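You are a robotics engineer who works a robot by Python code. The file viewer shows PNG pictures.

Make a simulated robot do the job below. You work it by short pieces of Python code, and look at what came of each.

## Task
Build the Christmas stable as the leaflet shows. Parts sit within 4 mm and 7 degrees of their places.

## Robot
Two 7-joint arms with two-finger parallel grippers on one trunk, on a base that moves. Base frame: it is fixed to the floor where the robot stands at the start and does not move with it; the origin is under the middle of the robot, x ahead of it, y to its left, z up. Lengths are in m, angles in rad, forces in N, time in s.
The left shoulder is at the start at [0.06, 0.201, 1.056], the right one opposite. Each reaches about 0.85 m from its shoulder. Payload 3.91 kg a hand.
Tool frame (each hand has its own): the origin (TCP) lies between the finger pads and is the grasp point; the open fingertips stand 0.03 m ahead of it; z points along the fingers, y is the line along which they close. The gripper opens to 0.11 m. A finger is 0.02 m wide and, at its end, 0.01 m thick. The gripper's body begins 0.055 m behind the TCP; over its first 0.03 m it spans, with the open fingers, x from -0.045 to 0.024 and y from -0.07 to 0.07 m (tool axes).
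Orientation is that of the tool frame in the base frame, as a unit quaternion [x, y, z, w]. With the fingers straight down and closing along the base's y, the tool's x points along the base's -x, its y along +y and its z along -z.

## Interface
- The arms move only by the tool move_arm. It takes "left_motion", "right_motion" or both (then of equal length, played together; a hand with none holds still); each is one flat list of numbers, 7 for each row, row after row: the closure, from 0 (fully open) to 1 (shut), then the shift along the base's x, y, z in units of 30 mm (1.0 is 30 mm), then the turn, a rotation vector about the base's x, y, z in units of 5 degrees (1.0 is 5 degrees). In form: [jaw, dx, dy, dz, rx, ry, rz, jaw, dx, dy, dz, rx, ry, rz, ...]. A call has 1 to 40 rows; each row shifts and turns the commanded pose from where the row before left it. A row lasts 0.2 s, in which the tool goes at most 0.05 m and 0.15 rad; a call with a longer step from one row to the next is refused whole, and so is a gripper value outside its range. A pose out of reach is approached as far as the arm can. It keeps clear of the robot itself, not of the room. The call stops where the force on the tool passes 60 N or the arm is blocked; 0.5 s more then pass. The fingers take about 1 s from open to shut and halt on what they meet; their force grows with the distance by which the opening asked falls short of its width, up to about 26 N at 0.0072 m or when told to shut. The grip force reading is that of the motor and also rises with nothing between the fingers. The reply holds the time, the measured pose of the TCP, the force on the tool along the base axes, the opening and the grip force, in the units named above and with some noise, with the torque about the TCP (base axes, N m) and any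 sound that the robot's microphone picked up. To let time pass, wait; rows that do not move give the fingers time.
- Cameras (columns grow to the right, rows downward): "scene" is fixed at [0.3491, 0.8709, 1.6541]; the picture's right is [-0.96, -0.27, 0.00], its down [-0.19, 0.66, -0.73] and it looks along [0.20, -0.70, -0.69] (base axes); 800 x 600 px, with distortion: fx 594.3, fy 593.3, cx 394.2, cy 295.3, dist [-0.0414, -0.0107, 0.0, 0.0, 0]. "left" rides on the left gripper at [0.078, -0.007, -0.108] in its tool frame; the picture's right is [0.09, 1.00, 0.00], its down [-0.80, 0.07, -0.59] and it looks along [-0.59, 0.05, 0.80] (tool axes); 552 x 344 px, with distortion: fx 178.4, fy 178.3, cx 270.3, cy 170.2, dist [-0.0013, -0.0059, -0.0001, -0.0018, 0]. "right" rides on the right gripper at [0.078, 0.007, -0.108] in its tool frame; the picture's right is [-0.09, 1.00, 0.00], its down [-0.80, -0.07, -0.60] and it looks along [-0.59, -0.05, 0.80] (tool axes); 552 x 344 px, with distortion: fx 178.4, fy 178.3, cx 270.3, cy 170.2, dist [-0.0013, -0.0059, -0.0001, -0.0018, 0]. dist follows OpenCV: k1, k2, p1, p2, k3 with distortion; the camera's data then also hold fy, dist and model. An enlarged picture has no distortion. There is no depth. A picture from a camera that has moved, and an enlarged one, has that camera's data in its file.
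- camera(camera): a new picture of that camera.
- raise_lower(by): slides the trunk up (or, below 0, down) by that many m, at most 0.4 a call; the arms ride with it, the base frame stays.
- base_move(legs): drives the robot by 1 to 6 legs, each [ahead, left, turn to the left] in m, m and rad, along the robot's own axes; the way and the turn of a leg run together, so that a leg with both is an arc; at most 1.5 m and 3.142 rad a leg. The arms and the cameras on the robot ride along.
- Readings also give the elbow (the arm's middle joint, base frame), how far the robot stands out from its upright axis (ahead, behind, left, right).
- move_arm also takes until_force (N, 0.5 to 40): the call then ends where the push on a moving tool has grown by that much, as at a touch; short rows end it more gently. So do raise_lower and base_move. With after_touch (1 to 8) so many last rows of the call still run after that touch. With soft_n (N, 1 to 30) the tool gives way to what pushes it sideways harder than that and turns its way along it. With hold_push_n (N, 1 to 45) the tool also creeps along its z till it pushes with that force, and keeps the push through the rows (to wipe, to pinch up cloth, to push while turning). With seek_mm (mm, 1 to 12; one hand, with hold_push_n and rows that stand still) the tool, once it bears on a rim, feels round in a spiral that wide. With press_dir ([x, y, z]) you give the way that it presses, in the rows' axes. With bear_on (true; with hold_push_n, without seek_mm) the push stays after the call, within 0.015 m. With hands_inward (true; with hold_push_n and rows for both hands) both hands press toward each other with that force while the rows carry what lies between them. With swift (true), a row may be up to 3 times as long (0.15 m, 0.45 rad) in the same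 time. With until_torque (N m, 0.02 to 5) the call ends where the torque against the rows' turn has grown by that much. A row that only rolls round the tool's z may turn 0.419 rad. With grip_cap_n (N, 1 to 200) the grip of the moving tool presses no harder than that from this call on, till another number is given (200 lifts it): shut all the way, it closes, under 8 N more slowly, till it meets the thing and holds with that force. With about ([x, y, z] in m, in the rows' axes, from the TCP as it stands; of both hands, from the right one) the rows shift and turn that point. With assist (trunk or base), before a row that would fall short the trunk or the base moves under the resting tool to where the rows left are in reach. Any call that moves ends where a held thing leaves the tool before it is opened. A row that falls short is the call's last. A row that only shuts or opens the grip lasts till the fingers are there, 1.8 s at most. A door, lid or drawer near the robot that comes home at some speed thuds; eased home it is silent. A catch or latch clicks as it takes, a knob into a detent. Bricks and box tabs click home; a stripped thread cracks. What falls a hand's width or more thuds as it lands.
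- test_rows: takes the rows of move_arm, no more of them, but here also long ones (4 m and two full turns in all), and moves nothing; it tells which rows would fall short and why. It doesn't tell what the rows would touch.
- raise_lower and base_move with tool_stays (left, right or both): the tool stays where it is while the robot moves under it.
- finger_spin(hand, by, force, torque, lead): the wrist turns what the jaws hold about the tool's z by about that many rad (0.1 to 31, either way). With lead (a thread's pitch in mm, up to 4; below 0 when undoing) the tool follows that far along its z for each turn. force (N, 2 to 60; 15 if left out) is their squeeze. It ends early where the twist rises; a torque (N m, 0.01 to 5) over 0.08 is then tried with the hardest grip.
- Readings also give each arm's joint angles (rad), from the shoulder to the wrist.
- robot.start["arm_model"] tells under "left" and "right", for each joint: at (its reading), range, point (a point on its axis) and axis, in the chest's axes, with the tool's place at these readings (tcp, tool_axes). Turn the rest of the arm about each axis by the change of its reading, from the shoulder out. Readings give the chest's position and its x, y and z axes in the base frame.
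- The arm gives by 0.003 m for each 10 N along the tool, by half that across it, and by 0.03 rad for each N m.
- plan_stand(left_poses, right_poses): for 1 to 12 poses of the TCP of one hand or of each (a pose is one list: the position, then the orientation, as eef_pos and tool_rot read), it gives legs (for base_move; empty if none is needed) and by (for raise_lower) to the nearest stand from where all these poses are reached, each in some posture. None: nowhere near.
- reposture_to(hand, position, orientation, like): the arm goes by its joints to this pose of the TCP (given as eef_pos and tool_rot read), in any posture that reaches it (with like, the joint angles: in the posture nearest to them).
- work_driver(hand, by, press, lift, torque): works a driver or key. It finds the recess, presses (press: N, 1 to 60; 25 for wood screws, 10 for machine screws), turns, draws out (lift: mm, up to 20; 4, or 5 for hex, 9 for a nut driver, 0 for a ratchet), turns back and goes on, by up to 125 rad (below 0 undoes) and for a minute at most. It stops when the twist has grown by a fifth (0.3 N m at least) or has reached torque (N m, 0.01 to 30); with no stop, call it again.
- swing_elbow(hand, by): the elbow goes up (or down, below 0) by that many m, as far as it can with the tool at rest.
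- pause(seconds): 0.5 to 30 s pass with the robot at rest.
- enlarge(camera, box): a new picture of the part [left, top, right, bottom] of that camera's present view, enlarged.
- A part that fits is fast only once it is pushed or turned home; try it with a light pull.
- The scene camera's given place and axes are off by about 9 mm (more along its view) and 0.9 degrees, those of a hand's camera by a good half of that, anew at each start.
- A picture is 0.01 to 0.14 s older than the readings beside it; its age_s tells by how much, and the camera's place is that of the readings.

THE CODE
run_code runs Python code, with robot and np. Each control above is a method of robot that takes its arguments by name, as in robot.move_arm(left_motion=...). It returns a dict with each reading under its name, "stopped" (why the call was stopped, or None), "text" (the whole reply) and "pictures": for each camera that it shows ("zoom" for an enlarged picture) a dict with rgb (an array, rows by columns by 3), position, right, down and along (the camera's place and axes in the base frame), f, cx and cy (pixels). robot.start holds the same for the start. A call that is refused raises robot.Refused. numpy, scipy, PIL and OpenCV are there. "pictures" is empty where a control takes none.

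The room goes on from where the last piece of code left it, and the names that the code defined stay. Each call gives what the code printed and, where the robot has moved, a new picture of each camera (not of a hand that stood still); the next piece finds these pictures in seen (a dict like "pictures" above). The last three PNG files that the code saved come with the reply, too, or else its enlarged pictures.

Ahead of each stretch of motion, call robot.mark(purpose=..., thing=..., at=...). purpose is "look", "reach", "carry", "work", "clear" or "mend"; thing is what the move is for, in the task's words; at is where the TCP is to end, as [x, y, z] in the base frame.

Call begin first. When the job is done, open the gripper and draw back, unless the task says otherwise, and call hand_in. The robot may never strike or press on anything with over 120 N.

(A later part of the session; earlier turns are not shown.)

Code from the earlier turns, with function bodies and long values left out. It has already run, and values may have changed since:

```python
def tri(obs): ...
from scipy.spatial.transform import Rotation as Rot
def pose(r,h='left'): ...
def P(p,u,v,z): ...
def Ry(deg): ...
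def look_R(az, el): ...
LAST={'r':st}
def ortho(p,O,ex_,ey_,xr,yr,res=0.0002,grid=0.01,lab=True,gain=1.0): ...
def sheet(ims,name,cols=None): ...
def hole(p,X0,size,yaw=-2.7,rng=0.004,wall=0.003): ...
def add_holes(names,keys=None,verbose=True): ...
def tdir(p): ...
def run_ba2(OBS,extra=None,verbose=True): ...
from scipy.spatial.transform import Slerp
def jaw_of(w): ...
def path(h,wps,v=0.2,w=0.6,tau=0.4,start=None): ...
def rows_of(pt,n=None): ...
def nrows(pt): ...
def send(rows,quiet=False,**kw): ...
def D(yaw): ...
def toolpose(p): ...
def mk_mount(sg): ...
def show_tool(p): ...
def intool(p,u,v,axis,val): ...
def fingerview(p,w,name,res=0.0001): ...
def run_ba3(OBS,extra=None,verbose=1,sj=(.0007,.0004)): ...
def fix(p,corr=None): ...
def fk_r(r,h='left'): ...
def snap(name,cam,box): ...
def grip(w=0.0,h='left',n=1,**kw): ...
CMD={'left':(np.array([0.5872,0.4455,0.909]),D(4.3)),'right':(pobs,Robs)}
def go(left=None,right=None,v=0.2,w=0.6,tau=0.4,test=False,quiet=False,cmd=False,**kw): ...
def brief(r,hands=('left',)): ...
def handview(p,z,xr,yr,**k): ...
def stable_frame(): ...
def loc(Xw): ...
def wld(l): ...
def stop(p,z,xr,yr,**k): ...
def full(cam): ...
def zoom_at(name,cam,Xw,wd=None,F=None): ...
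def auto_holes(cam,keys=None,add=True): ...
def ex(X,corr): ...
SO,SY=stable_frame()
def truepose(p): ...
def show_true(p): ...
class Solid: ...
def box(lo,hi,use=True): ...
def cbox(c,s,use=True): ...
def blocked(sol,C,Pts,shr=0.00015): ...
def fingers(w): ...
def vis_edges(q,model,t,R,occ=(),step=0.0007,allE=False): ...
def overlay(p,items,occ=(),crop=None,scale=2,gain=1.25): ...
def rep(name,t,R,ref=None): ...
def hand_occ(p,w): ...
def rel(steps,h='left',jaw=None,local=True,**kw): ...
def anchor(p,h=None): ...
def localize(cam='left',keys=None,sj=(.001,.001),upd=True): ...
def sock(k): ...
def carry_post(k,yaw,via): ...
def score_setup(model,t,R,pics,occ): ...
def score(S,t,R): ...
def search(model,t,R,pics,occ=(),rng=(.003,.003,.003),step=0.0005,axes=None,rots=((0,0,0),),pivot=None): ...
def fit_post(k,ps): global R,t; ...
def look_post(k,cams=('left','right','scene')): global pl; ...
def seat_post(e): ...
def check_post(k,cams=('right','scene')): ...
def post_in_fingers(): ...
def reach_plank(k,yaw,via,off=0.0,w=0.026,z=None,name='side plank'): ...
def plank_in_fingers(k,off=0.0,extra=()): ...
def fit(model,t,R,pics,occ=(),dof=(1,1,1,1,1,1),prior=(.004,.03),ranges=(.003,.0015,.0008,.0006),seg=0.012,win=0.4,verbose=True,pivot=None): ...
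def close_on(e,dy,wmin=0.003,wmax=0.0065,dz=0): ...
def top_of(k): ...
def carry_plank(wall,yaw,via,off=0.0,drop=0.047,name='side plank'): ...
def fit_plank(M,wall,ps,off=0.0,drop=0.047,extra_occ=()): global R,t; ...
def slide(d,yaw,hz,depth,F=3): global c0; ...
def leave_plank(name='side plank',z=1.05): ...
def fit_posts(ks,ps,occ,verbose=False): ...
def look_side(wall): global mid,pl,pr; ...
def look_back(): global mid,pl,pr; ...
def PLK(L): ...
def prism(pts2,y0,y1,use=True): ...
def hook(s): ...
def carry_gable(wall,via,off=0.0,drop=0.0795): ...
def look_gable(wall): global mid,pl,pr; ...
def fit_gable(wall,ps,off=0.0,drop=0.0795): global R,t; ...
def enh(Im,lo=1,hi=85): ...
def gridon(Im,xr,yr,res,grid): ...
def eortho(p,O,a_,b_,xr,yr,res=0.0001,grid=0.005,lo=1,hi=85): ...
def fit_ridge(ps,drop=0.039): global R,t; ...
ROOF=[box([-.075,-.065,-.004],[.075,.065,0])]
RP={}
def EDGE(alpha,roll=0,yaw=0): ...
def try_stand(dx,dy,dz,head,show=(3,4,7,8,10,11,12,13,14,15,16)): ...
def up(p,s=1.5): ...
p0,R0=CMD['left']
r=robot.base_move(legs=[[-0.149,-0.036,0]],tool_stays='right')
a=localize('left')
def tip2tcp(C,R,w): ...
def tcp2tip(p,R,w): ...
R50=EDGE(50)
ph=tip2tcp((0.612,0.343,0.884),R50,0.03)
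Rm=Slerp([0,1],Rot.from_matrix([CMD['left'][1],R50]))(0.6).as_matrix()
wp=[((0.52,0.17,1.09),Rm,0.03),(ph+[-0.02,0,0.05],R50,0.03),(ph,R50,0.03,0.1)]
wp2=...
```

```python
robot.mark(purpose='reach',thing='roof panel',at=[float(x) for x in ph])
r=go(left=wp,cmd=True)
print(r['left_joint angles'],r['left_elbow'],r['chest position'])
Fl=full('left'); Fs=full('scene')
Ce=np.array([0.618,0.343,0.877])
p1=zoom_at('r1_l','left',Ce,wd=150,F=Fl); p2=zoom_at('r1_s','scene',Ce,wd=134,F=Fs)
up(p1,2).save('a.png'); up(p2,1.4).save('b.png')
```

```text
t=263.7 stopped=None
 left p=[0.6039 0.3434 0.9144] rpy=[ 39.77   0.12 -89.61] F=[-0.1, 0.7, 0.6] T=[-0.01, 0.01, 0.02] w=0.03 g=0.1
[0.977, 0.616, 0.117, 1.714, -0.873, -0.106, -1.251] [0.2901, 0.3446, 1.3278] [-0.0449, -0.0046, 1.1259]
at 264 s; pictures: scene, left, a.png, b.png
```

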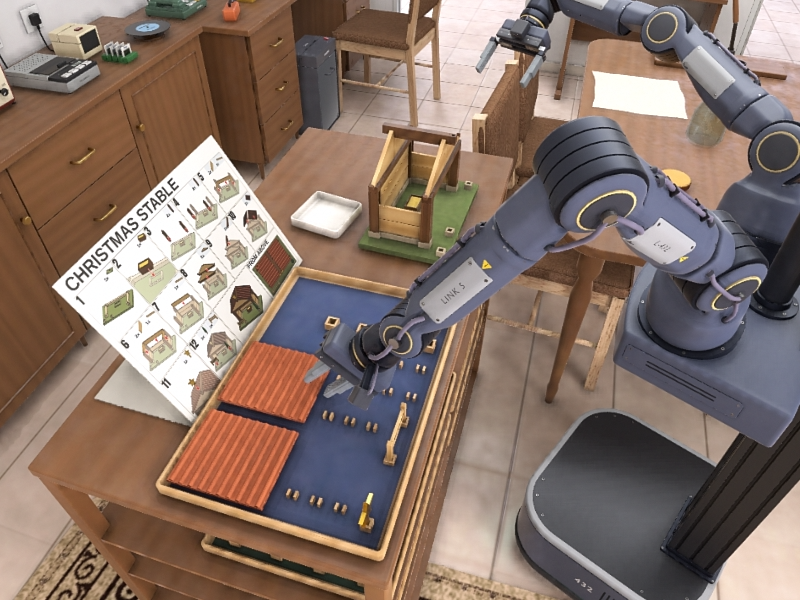

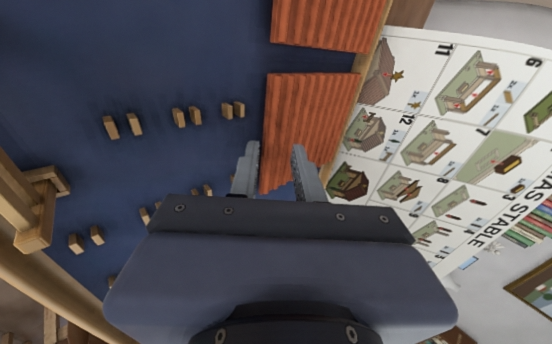

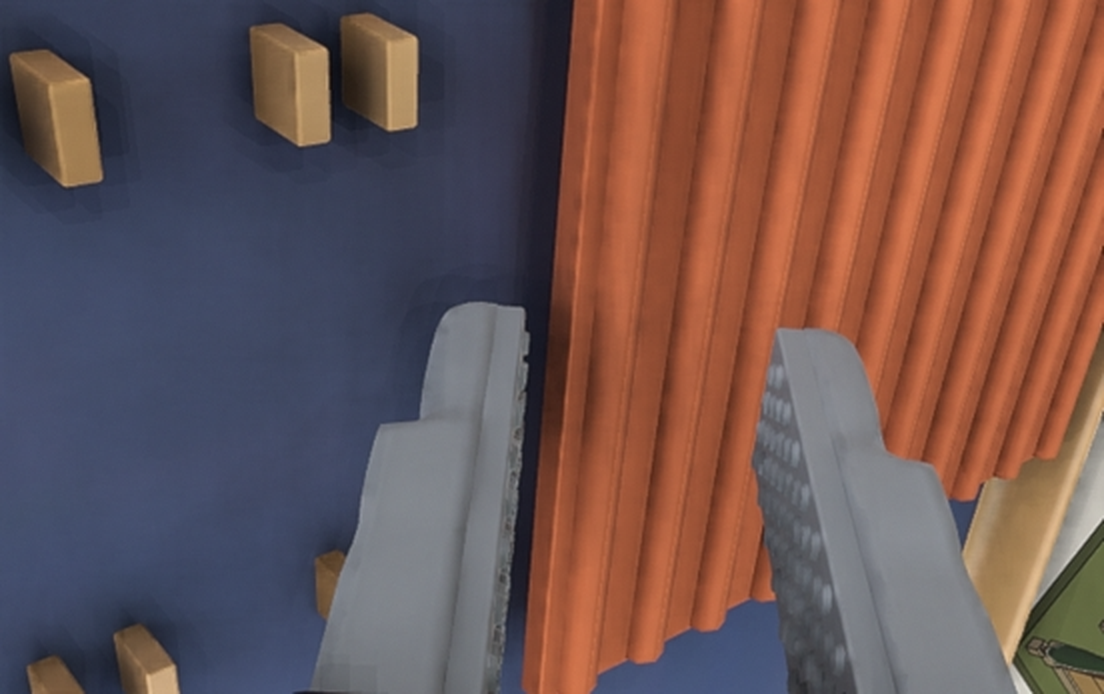

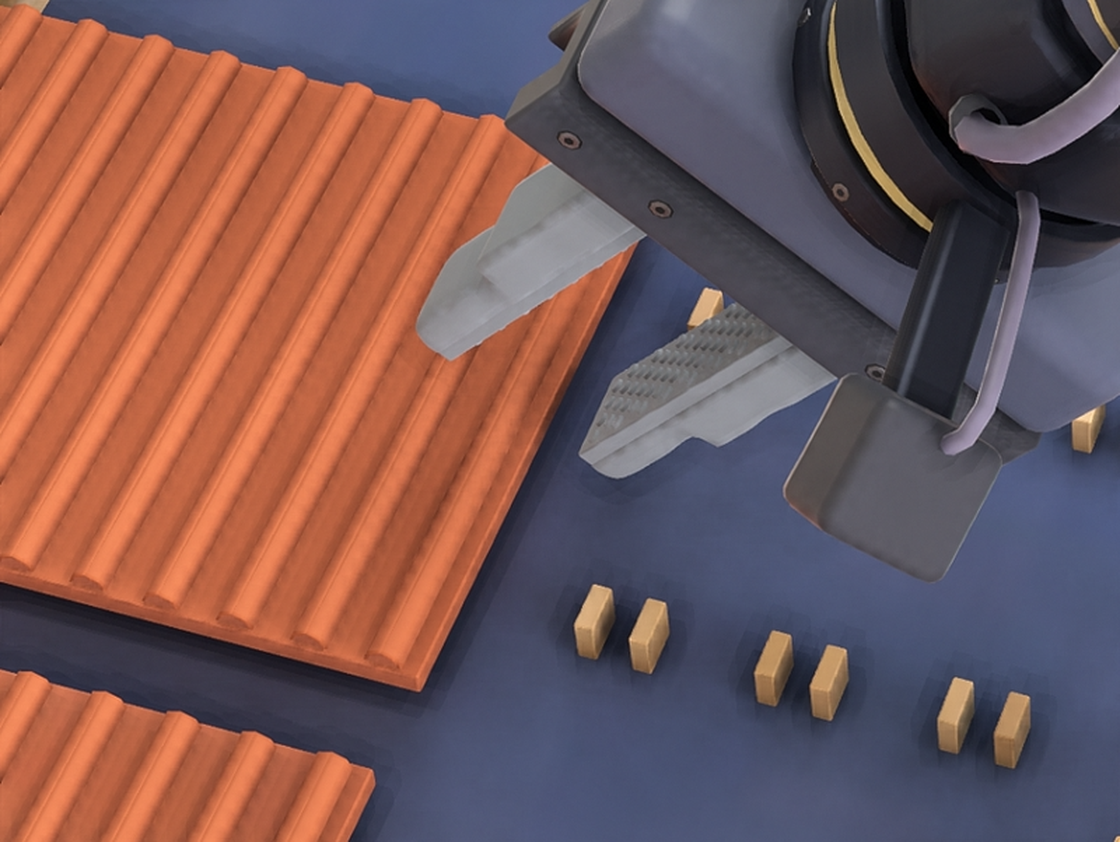

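```python
Cc=np.array([0.612,0.400,0.875])
p3=zoom_at('r1_l2','left',Cc,wd=92,F=Fl); p4=zoom_at('r1_s2','scene',Cc,wd=70,F=Fs)
up(p3,2).save('a.png'); up(p4,1.38).save('b.png')
t,R=RP['R1'] if 'R1' in RP else list(RP.values())[0]
print(RP)
```

```text
{'R1': (array([0.6956, 0.343 , 0.8794]), array([[ 1.    ,  0.0051,  0.0017],
       [-0.0051,  1.    , -0.0042],
       [-0.0017,  0.0042,  1.    ]])), 'R2': (array([0.6964, 0.4924, 0.8791]), array([[ 1.    ,  0.0014, -0.0035],
       [-0.0014,  1.    , -0.0025],
       [ 0.0035,  0.0025,  1.    ]]))}
at 264 s; pictures: a.png, b.png
```

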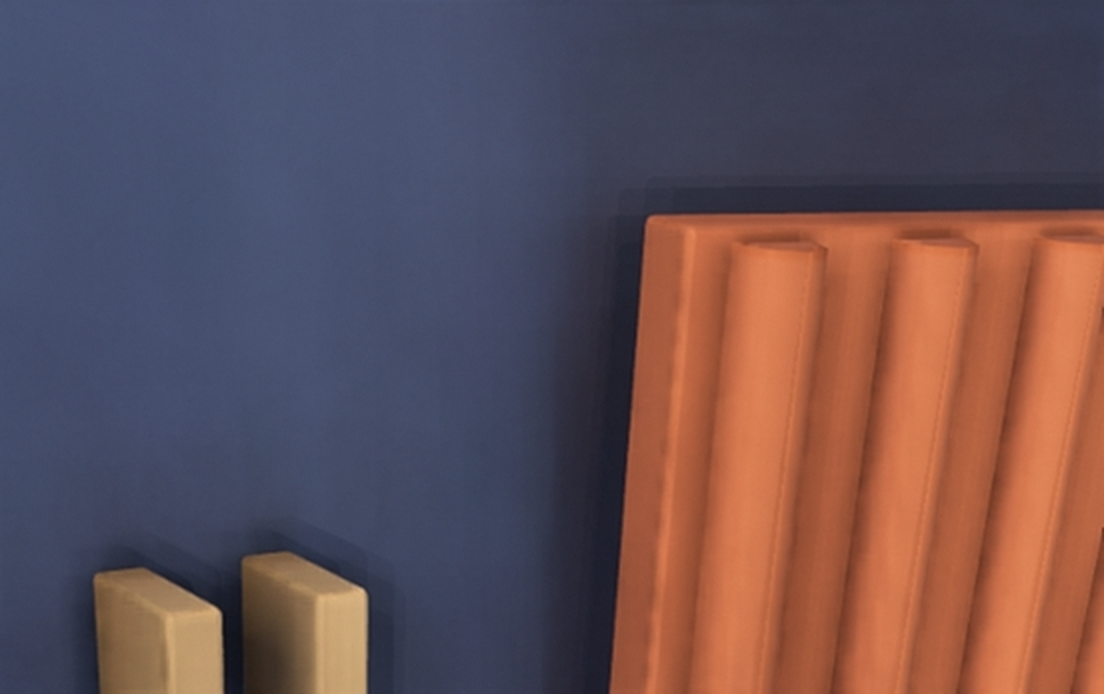

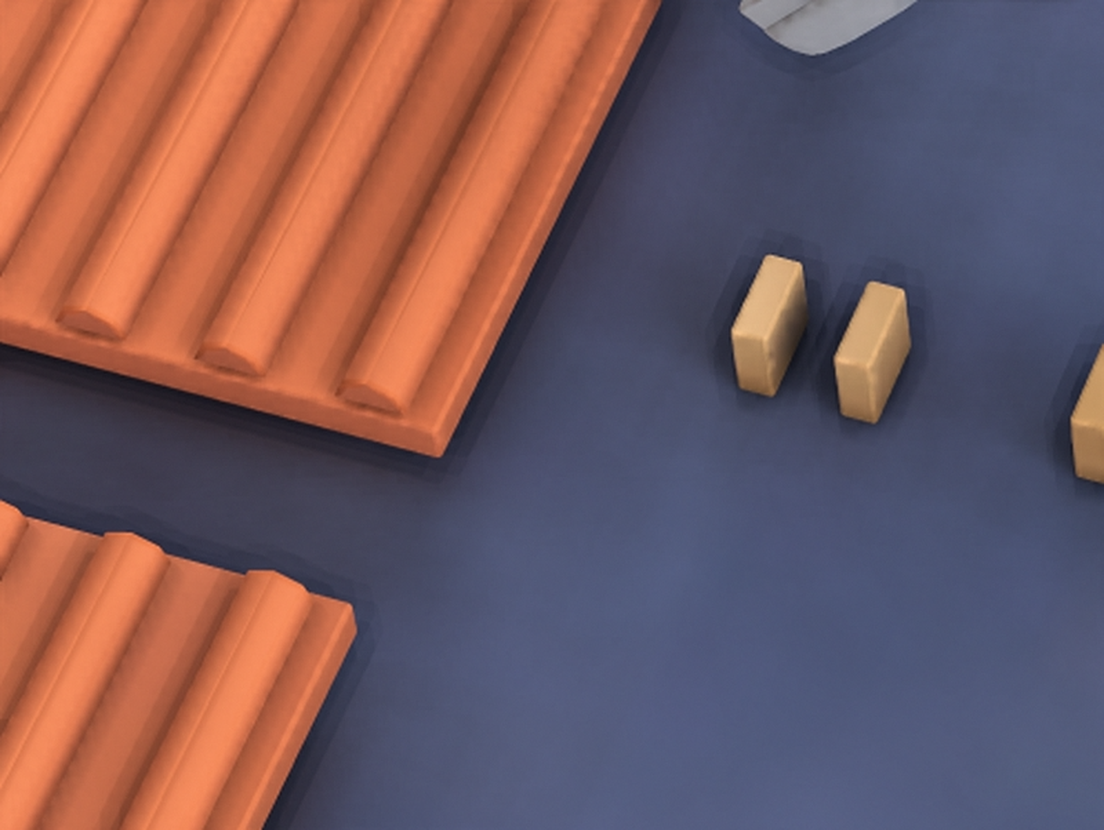

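```python
def T2(a,b,pa=p3,pb=p4,sa=2,sb=1.38):
    X_,res=tri([(fix(pa),(a[0]+.5)/sa-.5,(a[1]+.5)/sa-.5),(fix(pb),(b[0]+.5)/sb-.5,(b[1]+.5)/sb-.5)]); return (X_*1000).round(1),res
print('roof bot',T2((645,215),(441,457)))
print('roof top',T2((690,226),(437,431)))
print('peg bot -x',T2((241,556),(773,396)))
print('peg bot +x',T2((288,551),(740,388)))
print('peg top -x',T2((318,596),(766,338)))
print('peg top +x',T2((366,588),(731,331)))
print('tip inner +y corner',T2((524,308),(580,455),p1,p2,2,1.4))
print('upper tip inner +y corner',T2((778,329),(451,360),p1,p2,2,1.4))
tp,Rt=truepose(p1); print(tp,tcp2tip(tp,Rt,0.03),tcp2tip(tp,Rt,-0.03), CMD['left'][0])
for z in (0.874,0.875,0.876): print(z,P(p3,322,107,z))
```

```text
roof bot (array([621. , 407.2, 873.4]), array([0.4, 0.4]))
roof top (array([620.9, 407.3, 878.2]), array([0.4, 0.4]))
peg bot -x (array([595.6, 384.7, 863. ]), array([0.5, 0.5]))
peg bot +x (array([599.1, 384.8, 863.2]), array([0.4, 0.4]))
peg top -x (array([595.5, 384.7, 872.9]), array([0.5, 0.5]))
peg top +x (array([599.3, 384.9, 872.9]), array([0.4, 0.4]))
tip inner +y corner (array([610.4, 352.3, 880.3]), array([0., 0.]))
upper tip inner +y corner (array([634.5, 352.9, 901.8]), array([0.1, 0.1]))
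[0.6024 0.3443 0.9146] [0.6088 0.3445 0.8835] [0.6319 0.3445 0.9027] [0.6055 0.343  0.9151]
0.874 [0.6201 0.4076 0.874 ]
0.875 [0.6192 0.4078 0.875 ]
0.876 [0.6184 0.408  0.876 ]
at 264 s; pictures: none, as the robot has not moved
```

```python
E0=tcp2tip(*CMD['left'],0.03)-np.array([-0.0108,0,0.0066]); print(E0)
def tipwps(L,w=0.03,v=0.03): 
    return [(tip2tcp(E0+np.array([cx,0,cz])/1000,EDGE(al),w),EDGE(al),w,v) for cx,cz,al in L]
L1=[(-4.5,-2.4,46),(2.6,-2.4,45),(4.6,3.6,40),(8.3,13.5,34)]
w1=tipwps(L1,v=0.015)
robot.mark(purpose='reach',thing='roof panel',at=[float(x) for x in w1[-1][0]])
r=go(left=w1,cmd=True,w=0.2,tau=0.2,until_force=6)
print(r['left_joint angles'])
Fl=full('left'); Fs=full('scene')
Ce=np.array([0.625,0.343,0.89])
p1=zoom_at('r1_l','left',Ce,wd=150,F=Fl); p2=zoom_at('r1_s','scene',(0.68,0.36,0.885),wd=160,F=Fs)
up(p1,2).save('a.png'); up(p2,1.4).save('b.png')
```

```text
[0.6228 0.343  0.8774]
t=266.5 stopped=None
 left p=[0.6149 0.3438 0.9183] rpy=[ 55.81   0.08 -90.14] F=[0.2, 0.1, 0.0] T=[0.01, 0.01, -0.03] w=0.0297 g=0.4
[0.862, 0.681, -0.113, 1.777, -0.686, -0.576, -1.384]
at 267 s; pictures: scene, left, a.png, b.png
```

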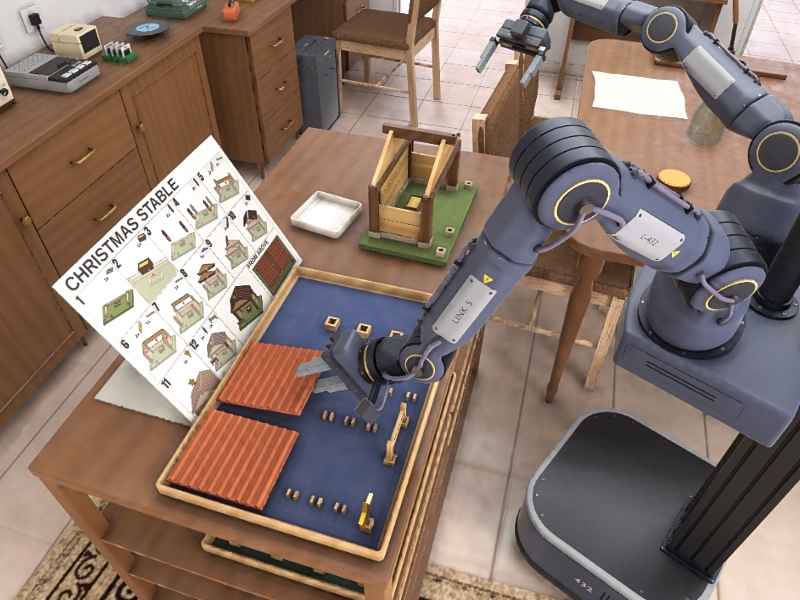

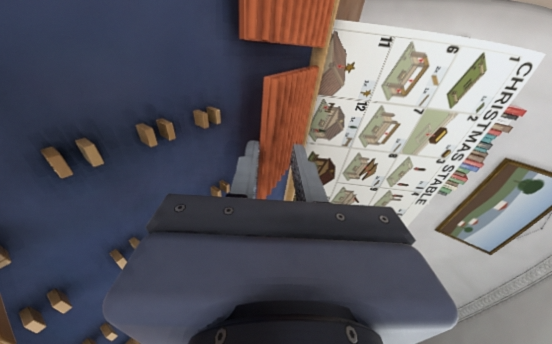

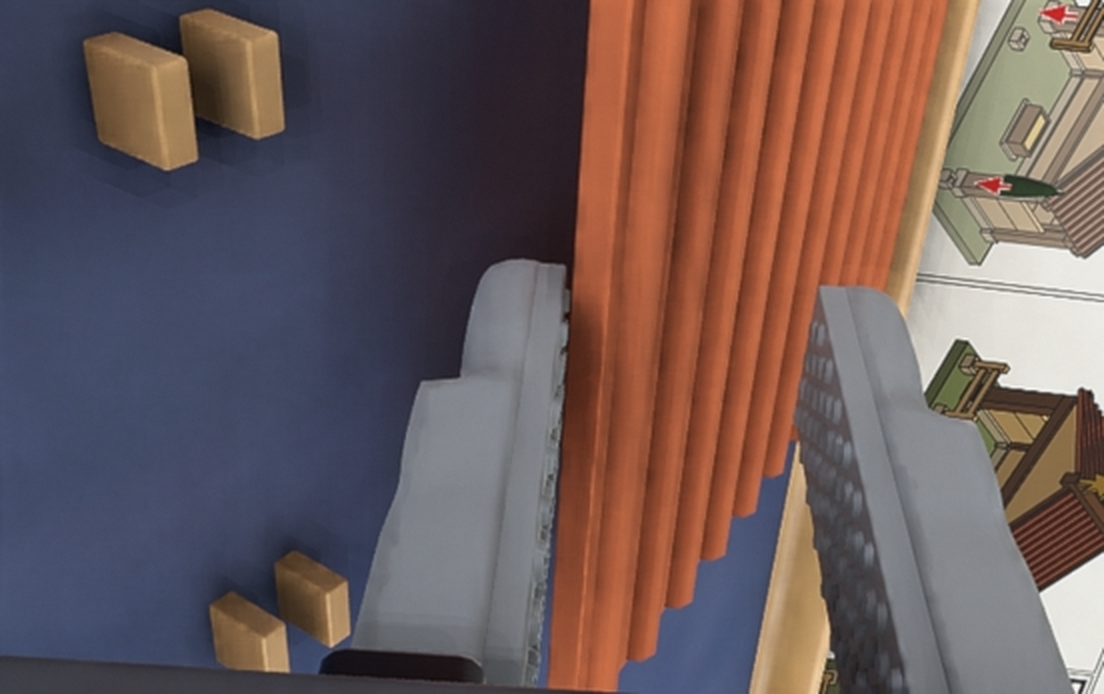

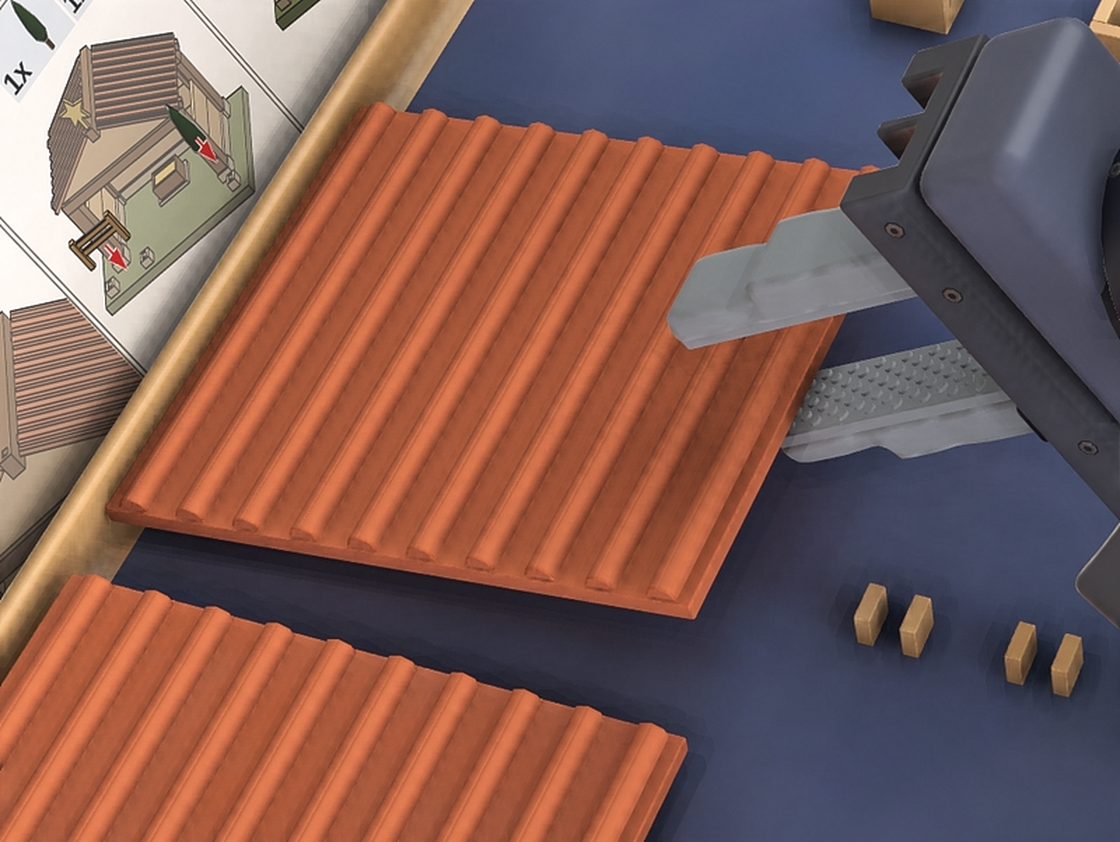

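```python
def roof_in_hand(t,R,w,names=('a','b'),show=True,rng=(.004,.002,.004),rots=((0,0,0),),extra=(),occ_extra=()):
    Fl=full('left'); Fs=full('scene')
    pl=[zoom_at('rl%d'%i,'left',t+R@np.array(c),wd=wd,F=Fl) for i,(c,wd) in enumerate((((-0.06,0.05,0),130),((-0.06,-0.02,0),130),((0.03,0.03,0),130)))]
    pl=[p for p in pl if p is not None]; ps=zoom_at('rs','scene',t,wd=170,F=Fs)
    occ=[hand_occ(pl[0],w)]+list(occ_extra); pics=pl+[ps]+list(extra)
    t,R=search(ROOF,t,R,pics,occ,rng=rng,step=0.001,rots=rots)
    t,R=fit(ROOF,t,R,pics,occ)
    tp,Rt=truepose(pl[0]); E=t+R@np.array([-0.075,0,-0.0045]); e=Rt.T@(E-tp)
    print('roof',t.round(4),Rot.from_matrix(R).as_euler('xyz',degrees=True).round(2),' edge in tool',(e*1000).round(1),'depth',round(28-e[2]*1000,1))
    if show: sheet([overlay(p,[(ROOF,t,R)],occ,scale=1.4) for p in pics],'fit.png',2)
    return t,R,pl[0]
print([ (s.V.min(0),s.V.max(0)) if hasattr(s,'V') else vars(s).keys() for s in ROOF][:3], len(ROOF))
th=8; Rr=Ry(th); Eg=np.array([0.621+0.004,0.343,0.875+0.016]); tr_=Eg-Rr@np.array([-0.075,0,-0.0045])
tR,RR,pL=roof_in_hand(tr_,Rr,0.03,rots=[(0,a_,0) for a_ in (-2,-1,0,1)])
```

```text
[(array([-0.075, -0.065, -0.004]), array([0.075, 0.065, 0.   ]))] 1
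fit n [42, 19, 42, 54] med mm [0.1, 0.24, 0.08, 0.14] sd [0.13 0.07 0.1  1.62 0.83 1.18]
roof [0.7013 0.3414 0.886 ] [-0.04  7.49 -0.07]  edge in tool [ -1.9 -15.1  25.2] depth 2.8
at 267 s; pictures: fit.png
```

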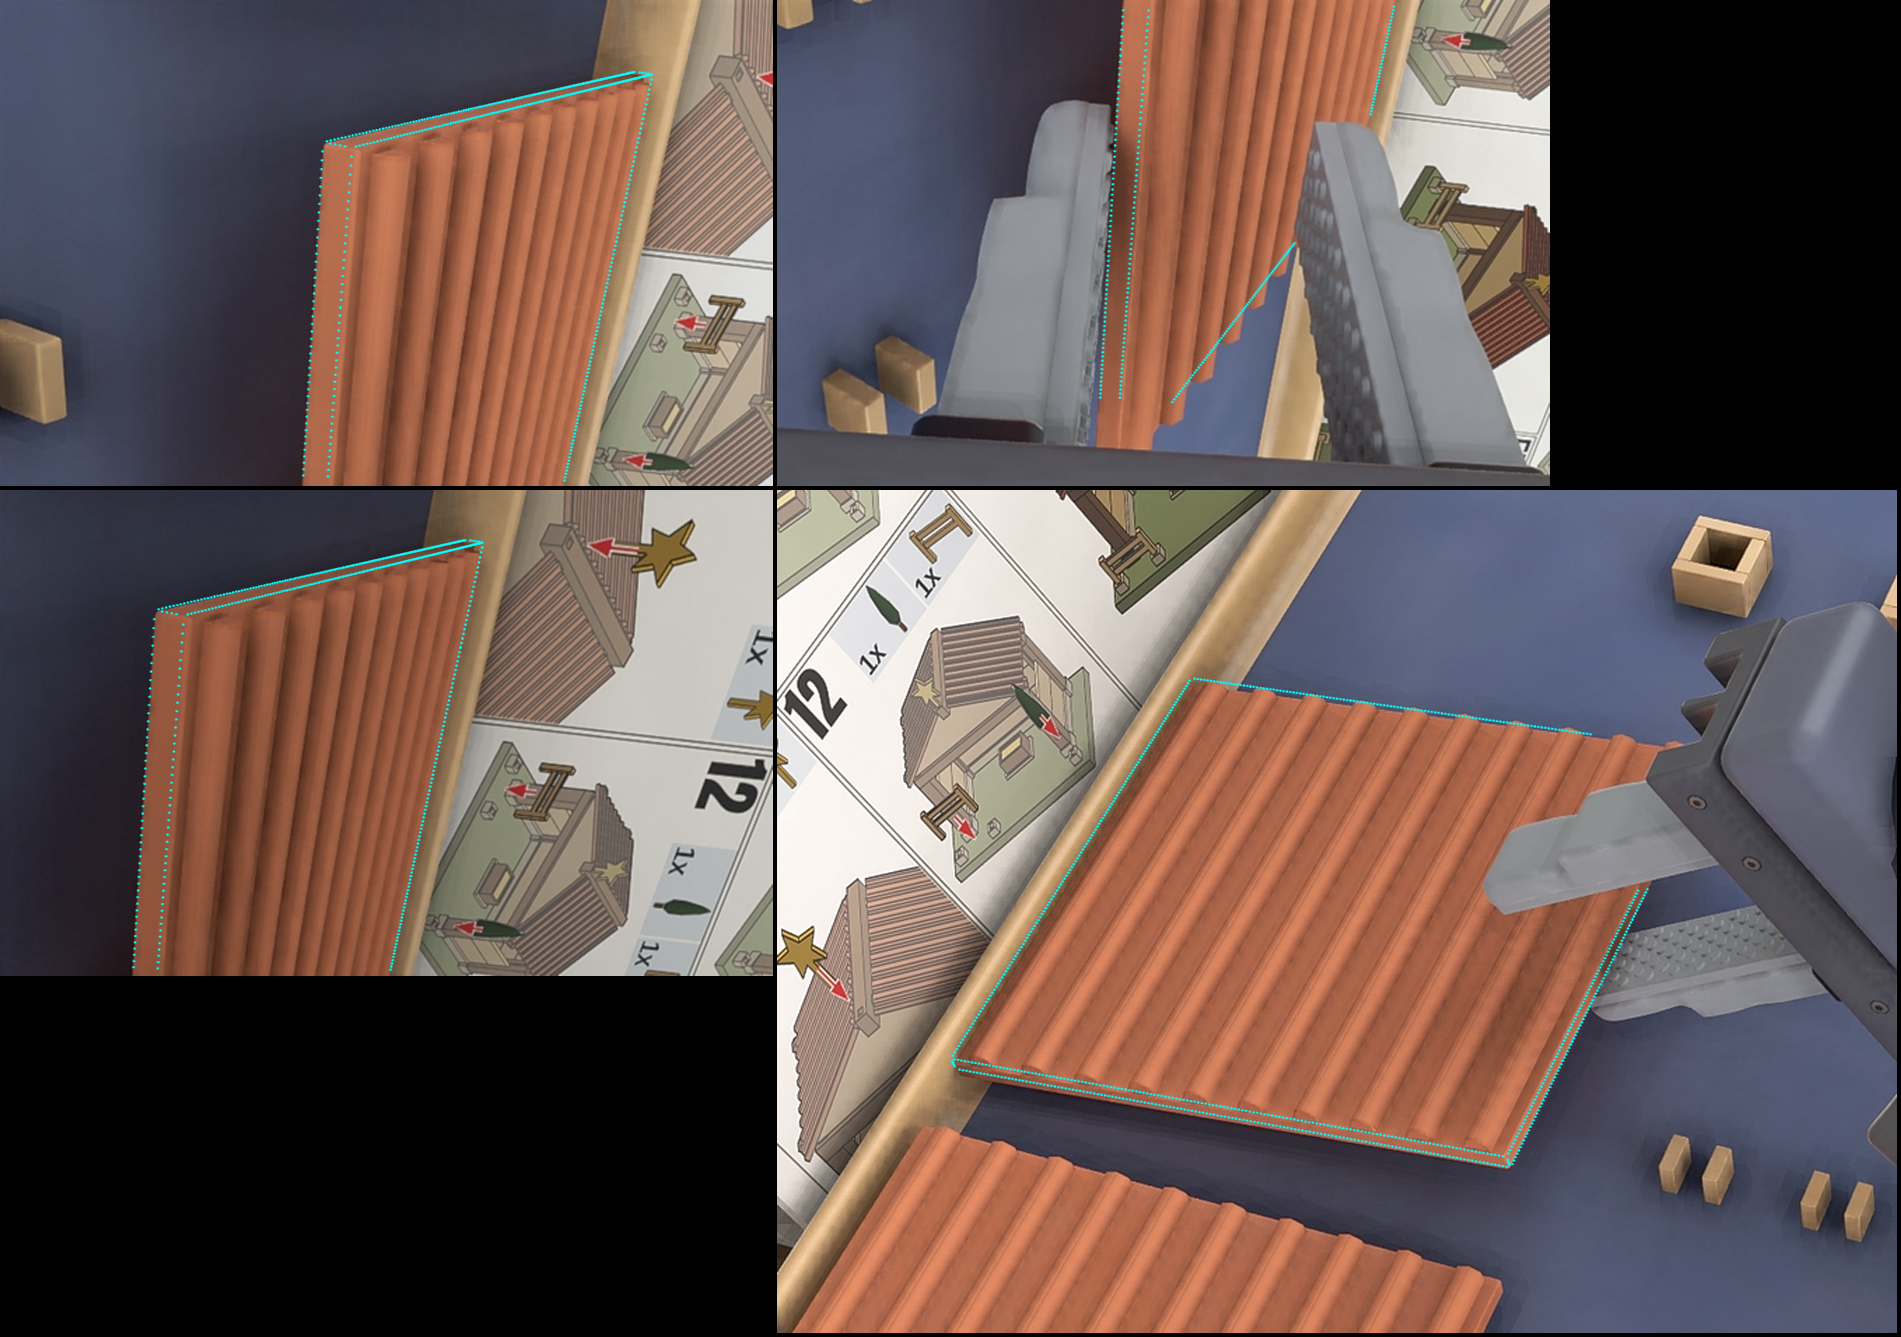

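```python
for (u,v) in ((143,528),(113,583),(410,110),(472,0)):
    print([ (P(p2,(u+.5)/1.4-.5,(v+.5)/1.4-.5,z)*1000).round(1) for z in (0.863,0.866)])
print('far bottom corner',tR+RR@np.array([0.075,0.065,-0.004]))
pa=zoom_at('fl','left',(0.775,0.412,0.875),wd=40); pb=zoom_at('fs','scene',(0.775,0.412,0.875),wd=50)
up(pa,2).save('a.png'); up(pb,1.38).save('b.png')
```

```text
[array([770.1, 402. , 863. ]), array([768.5, 403.8, 866. ])]
[array([769.2, 417.8, 863. ]), array([767.6, 419.5, 866. ])]
[array([768. , 265.9, 863. ]), array([766.4, 268.2, 866. ])]
[array([769.5, 226.1, 863. ]), array([767.9, 228.6, 866. ])]
far bottom corner [0.7752 0.4063 0.8722]
at 267 s; pictures: a.png, b.png
```

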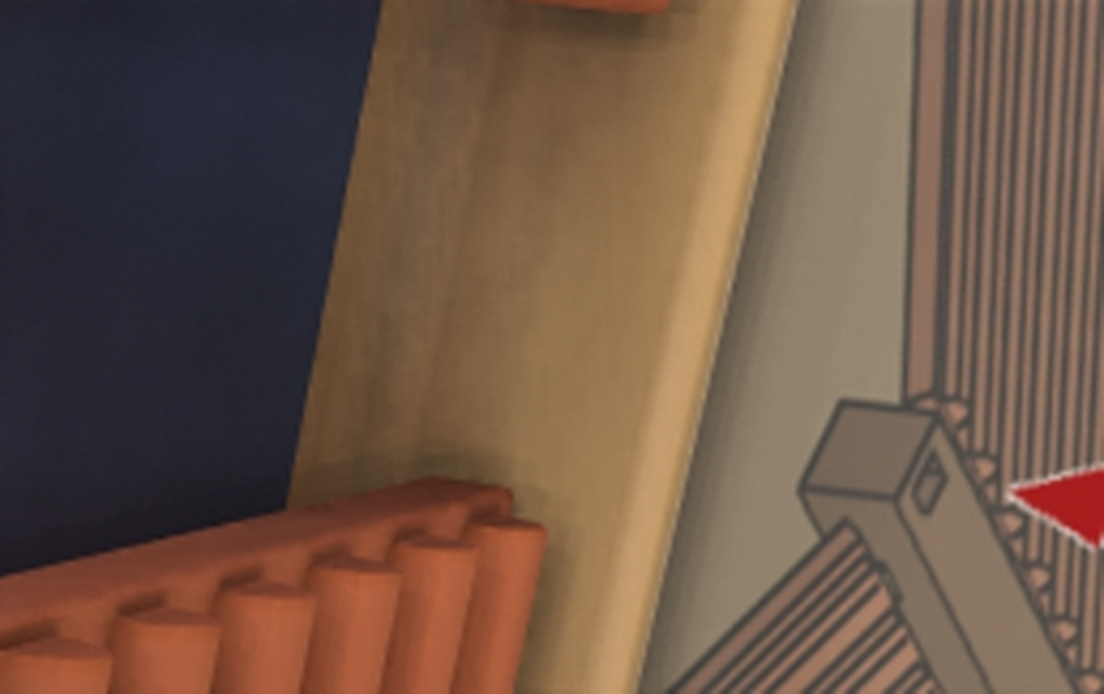

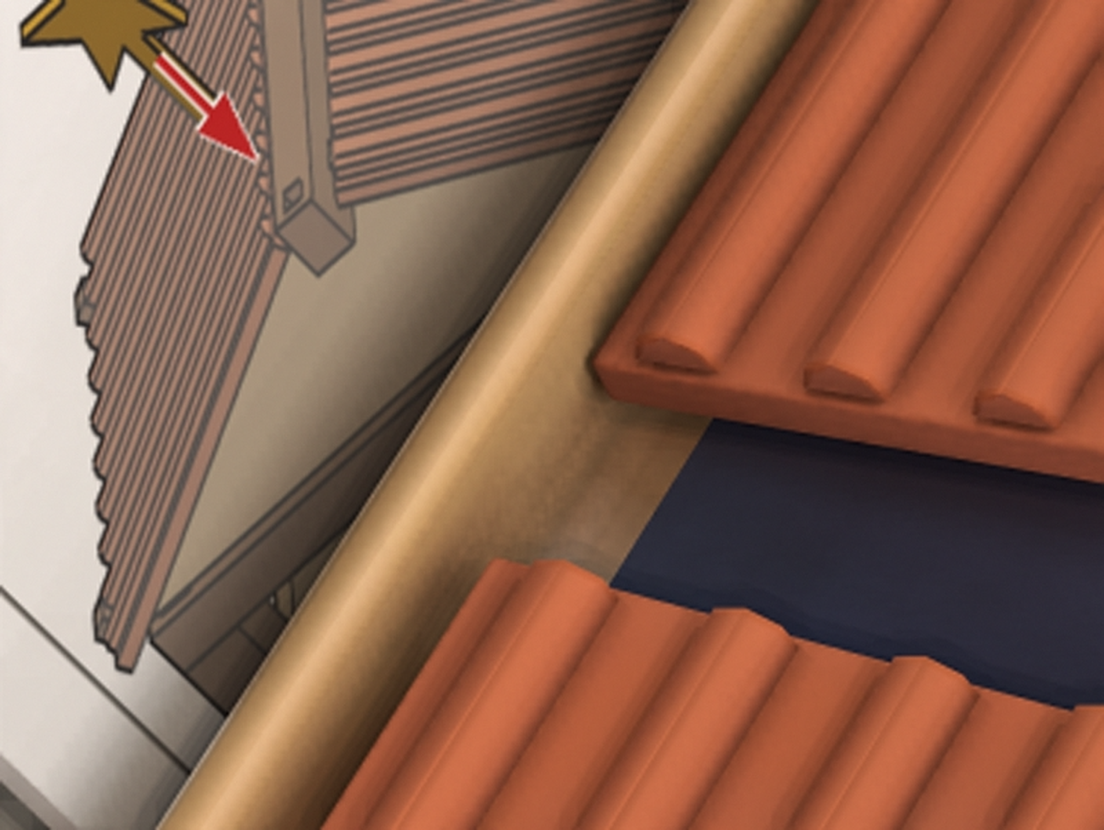

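```python
w2=tipwps([(15.8,23.4,29),(25.0,33.8,24)],v=0.022)
robot.mark(purpose='reach',thing='roof panel',at=[float(x) for x in w2[-1][0]])
r=go(left=w2,cmd=True,w=0.25,tau=0.2,until_force=5)
th=19; Rr=Ry(th); Eg=np.array([0.6335,0.3414,0.9155]); tr_=Eg-Rr@np.array([-0.075,0,-0.0045])
tR,RR,pL=roof_in_hand(tr_,Rr,0.03,rots=[(0,a_,0) for a_ in (-3,-2,-1,0,1)])
```

```text
t=268.1 stopped=None
 left p=[0.6273 0.3441 0.9371] rpy=[ 65.69  -0.07 -90.04] F=[-0.2, -0.4, -0.7] T=[0.01, -0.02, 0.04] w=0.0297 g=0.2
fit n [32, 22, 31, 56] med mm [0.2, 0.37, 0.17, 0.2] sd [0.17 0.12 0.1  1.41 0.82 2.12]
roof [0.7043 0.3441 0.897 ] [ 0.49 18.73  0.9 ]  edge in tool [ -0.8 -15.4  12.5] depth 15.5
at 268 s; pictures: scene, left, fit.png
```

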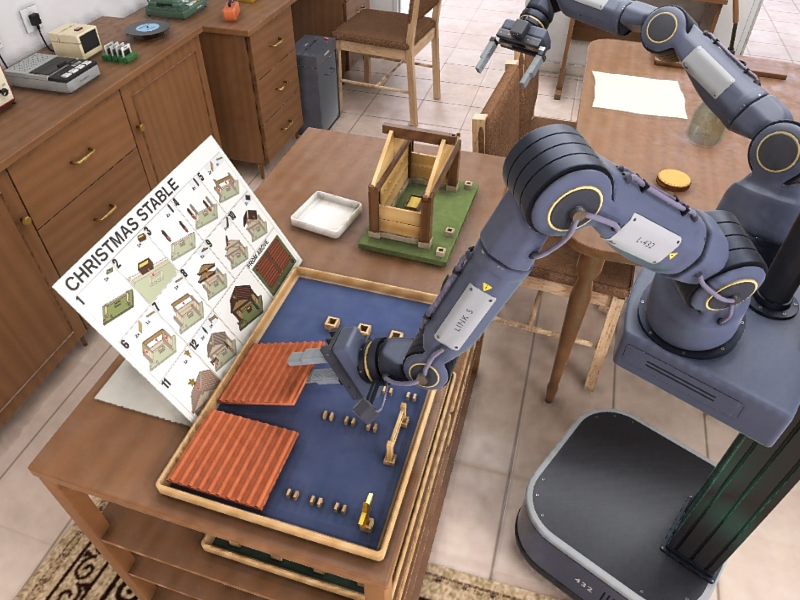

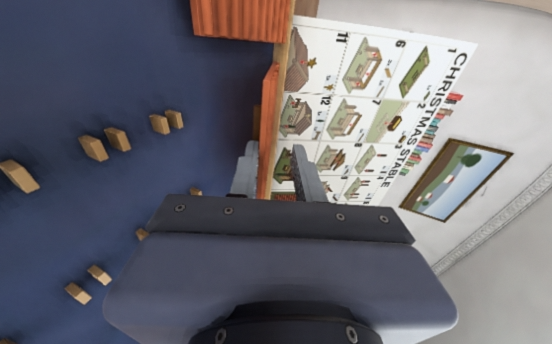

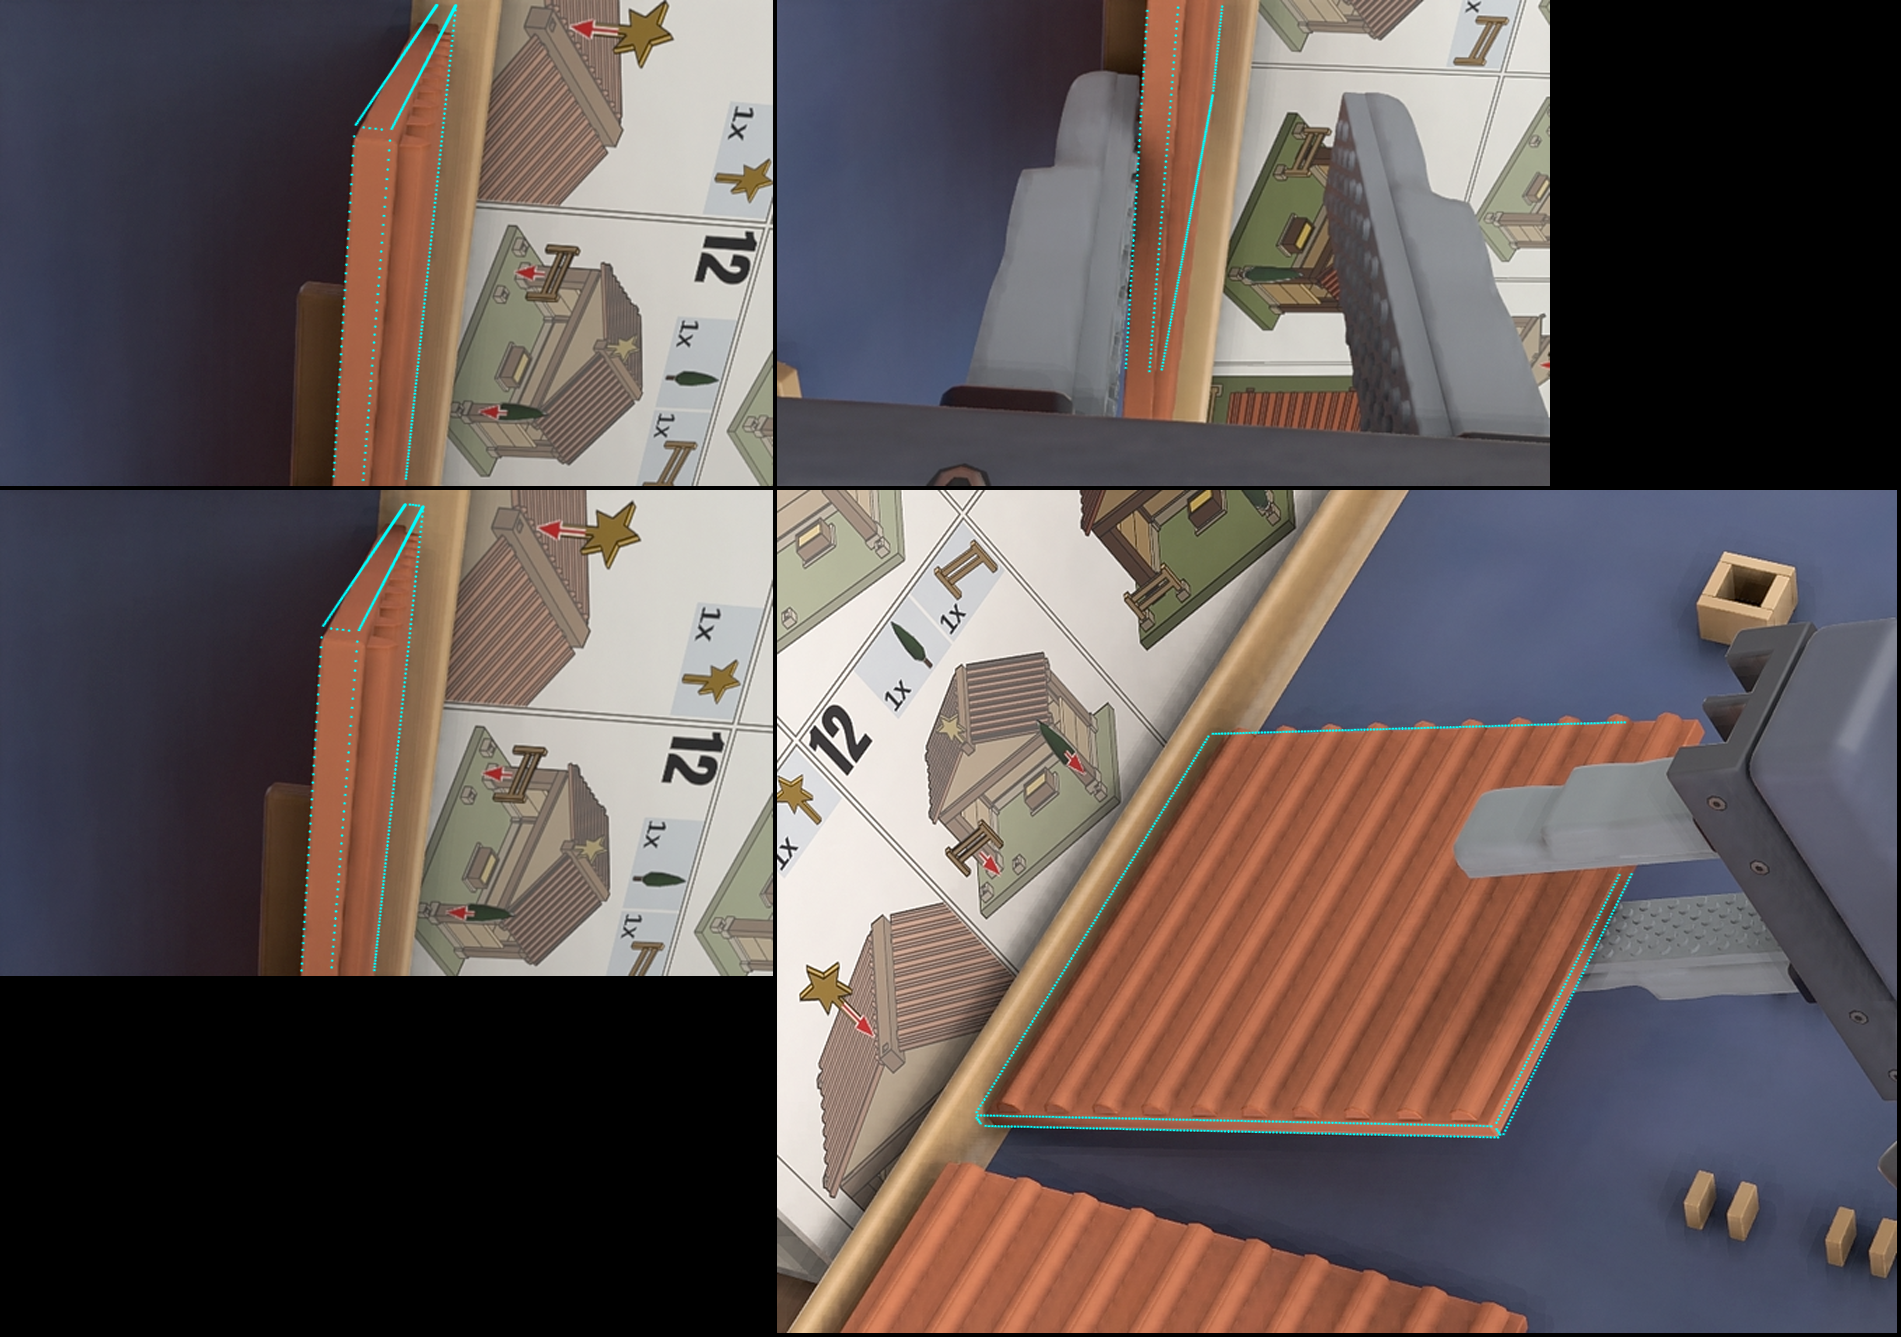

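```python
def side_view(w,name='a.png',xt=0.010):
    Fl=full('left'); tp,Rt=truepose(Fl)
    ps=zoom_at('sv','scene',tp+Rt@np.array([0.01,0,0.015]),wd=50)
    im=ortho(ps,tp+Rt[:,0]*xt,-Rt[:,2],Rt[:,1],(-0.04,0.02),(0.03,-0.035),res=0.00007,grid=0.005,gain=1.2); im.save(name); return ps
ps=side_view(0.03); up(ps,1.3).save('b.png')
```

```text
at 268 s; pictures: a.png, b.png
```

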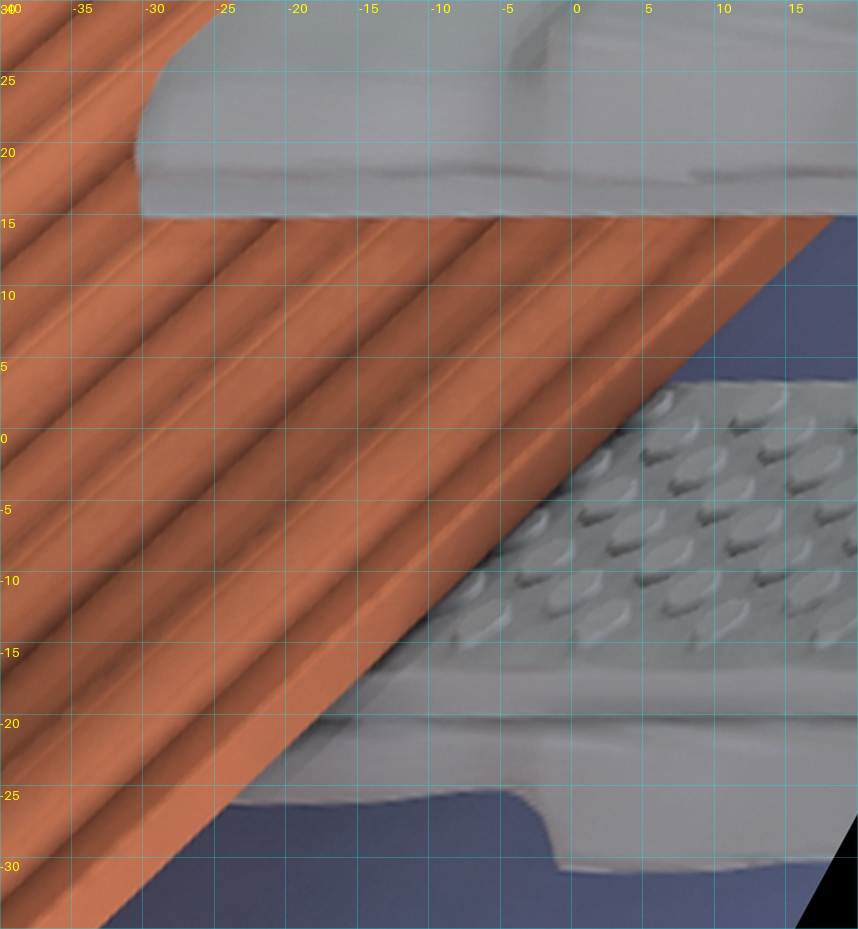

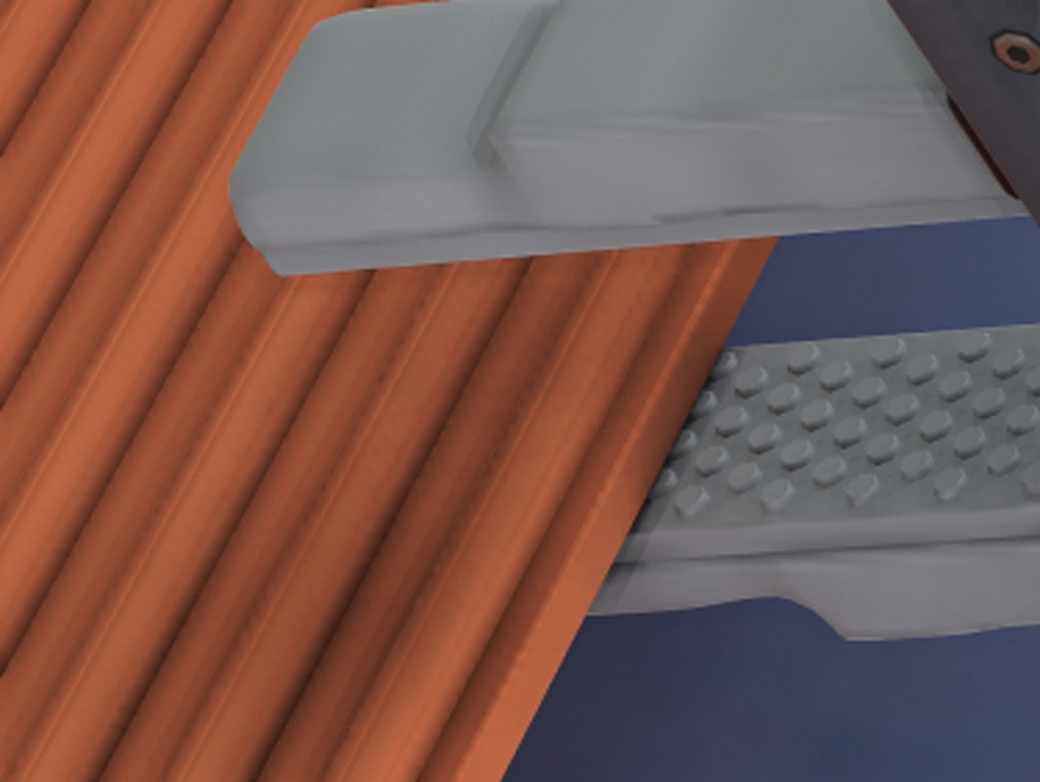

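```python
p,R=CMD['left']; C=tcp2tip(p,R,0.03); Ec=C-0.0165*R[:,2]
R2=EDGE(27); C2=Ec+np.array([0.001,0,0.004])+0.0115*R2[:,2]
robot.mark(purpose='reach',thing='roof panel',at=[float(x) for x in tip2tcp(C2,R2,0.03)])
r=go(left=[(tip2tcp(C2,R2,0.03),R2,0.03,0.02)],cmd=True,w=0.25,tau=0.2)
ps=side_view(0.03)
```

```text
t=268.9 stopped=None
 left p=[0.6253 0.3449 0.9419] rpy=[ 62.93   0.22 -90.05] F=[-0.1, -0.1, -0.7] T=[0.02, 0.02, -0.01] w=0.0297 g=0.1
at 269 s; pictures: scene, left, a.png
```

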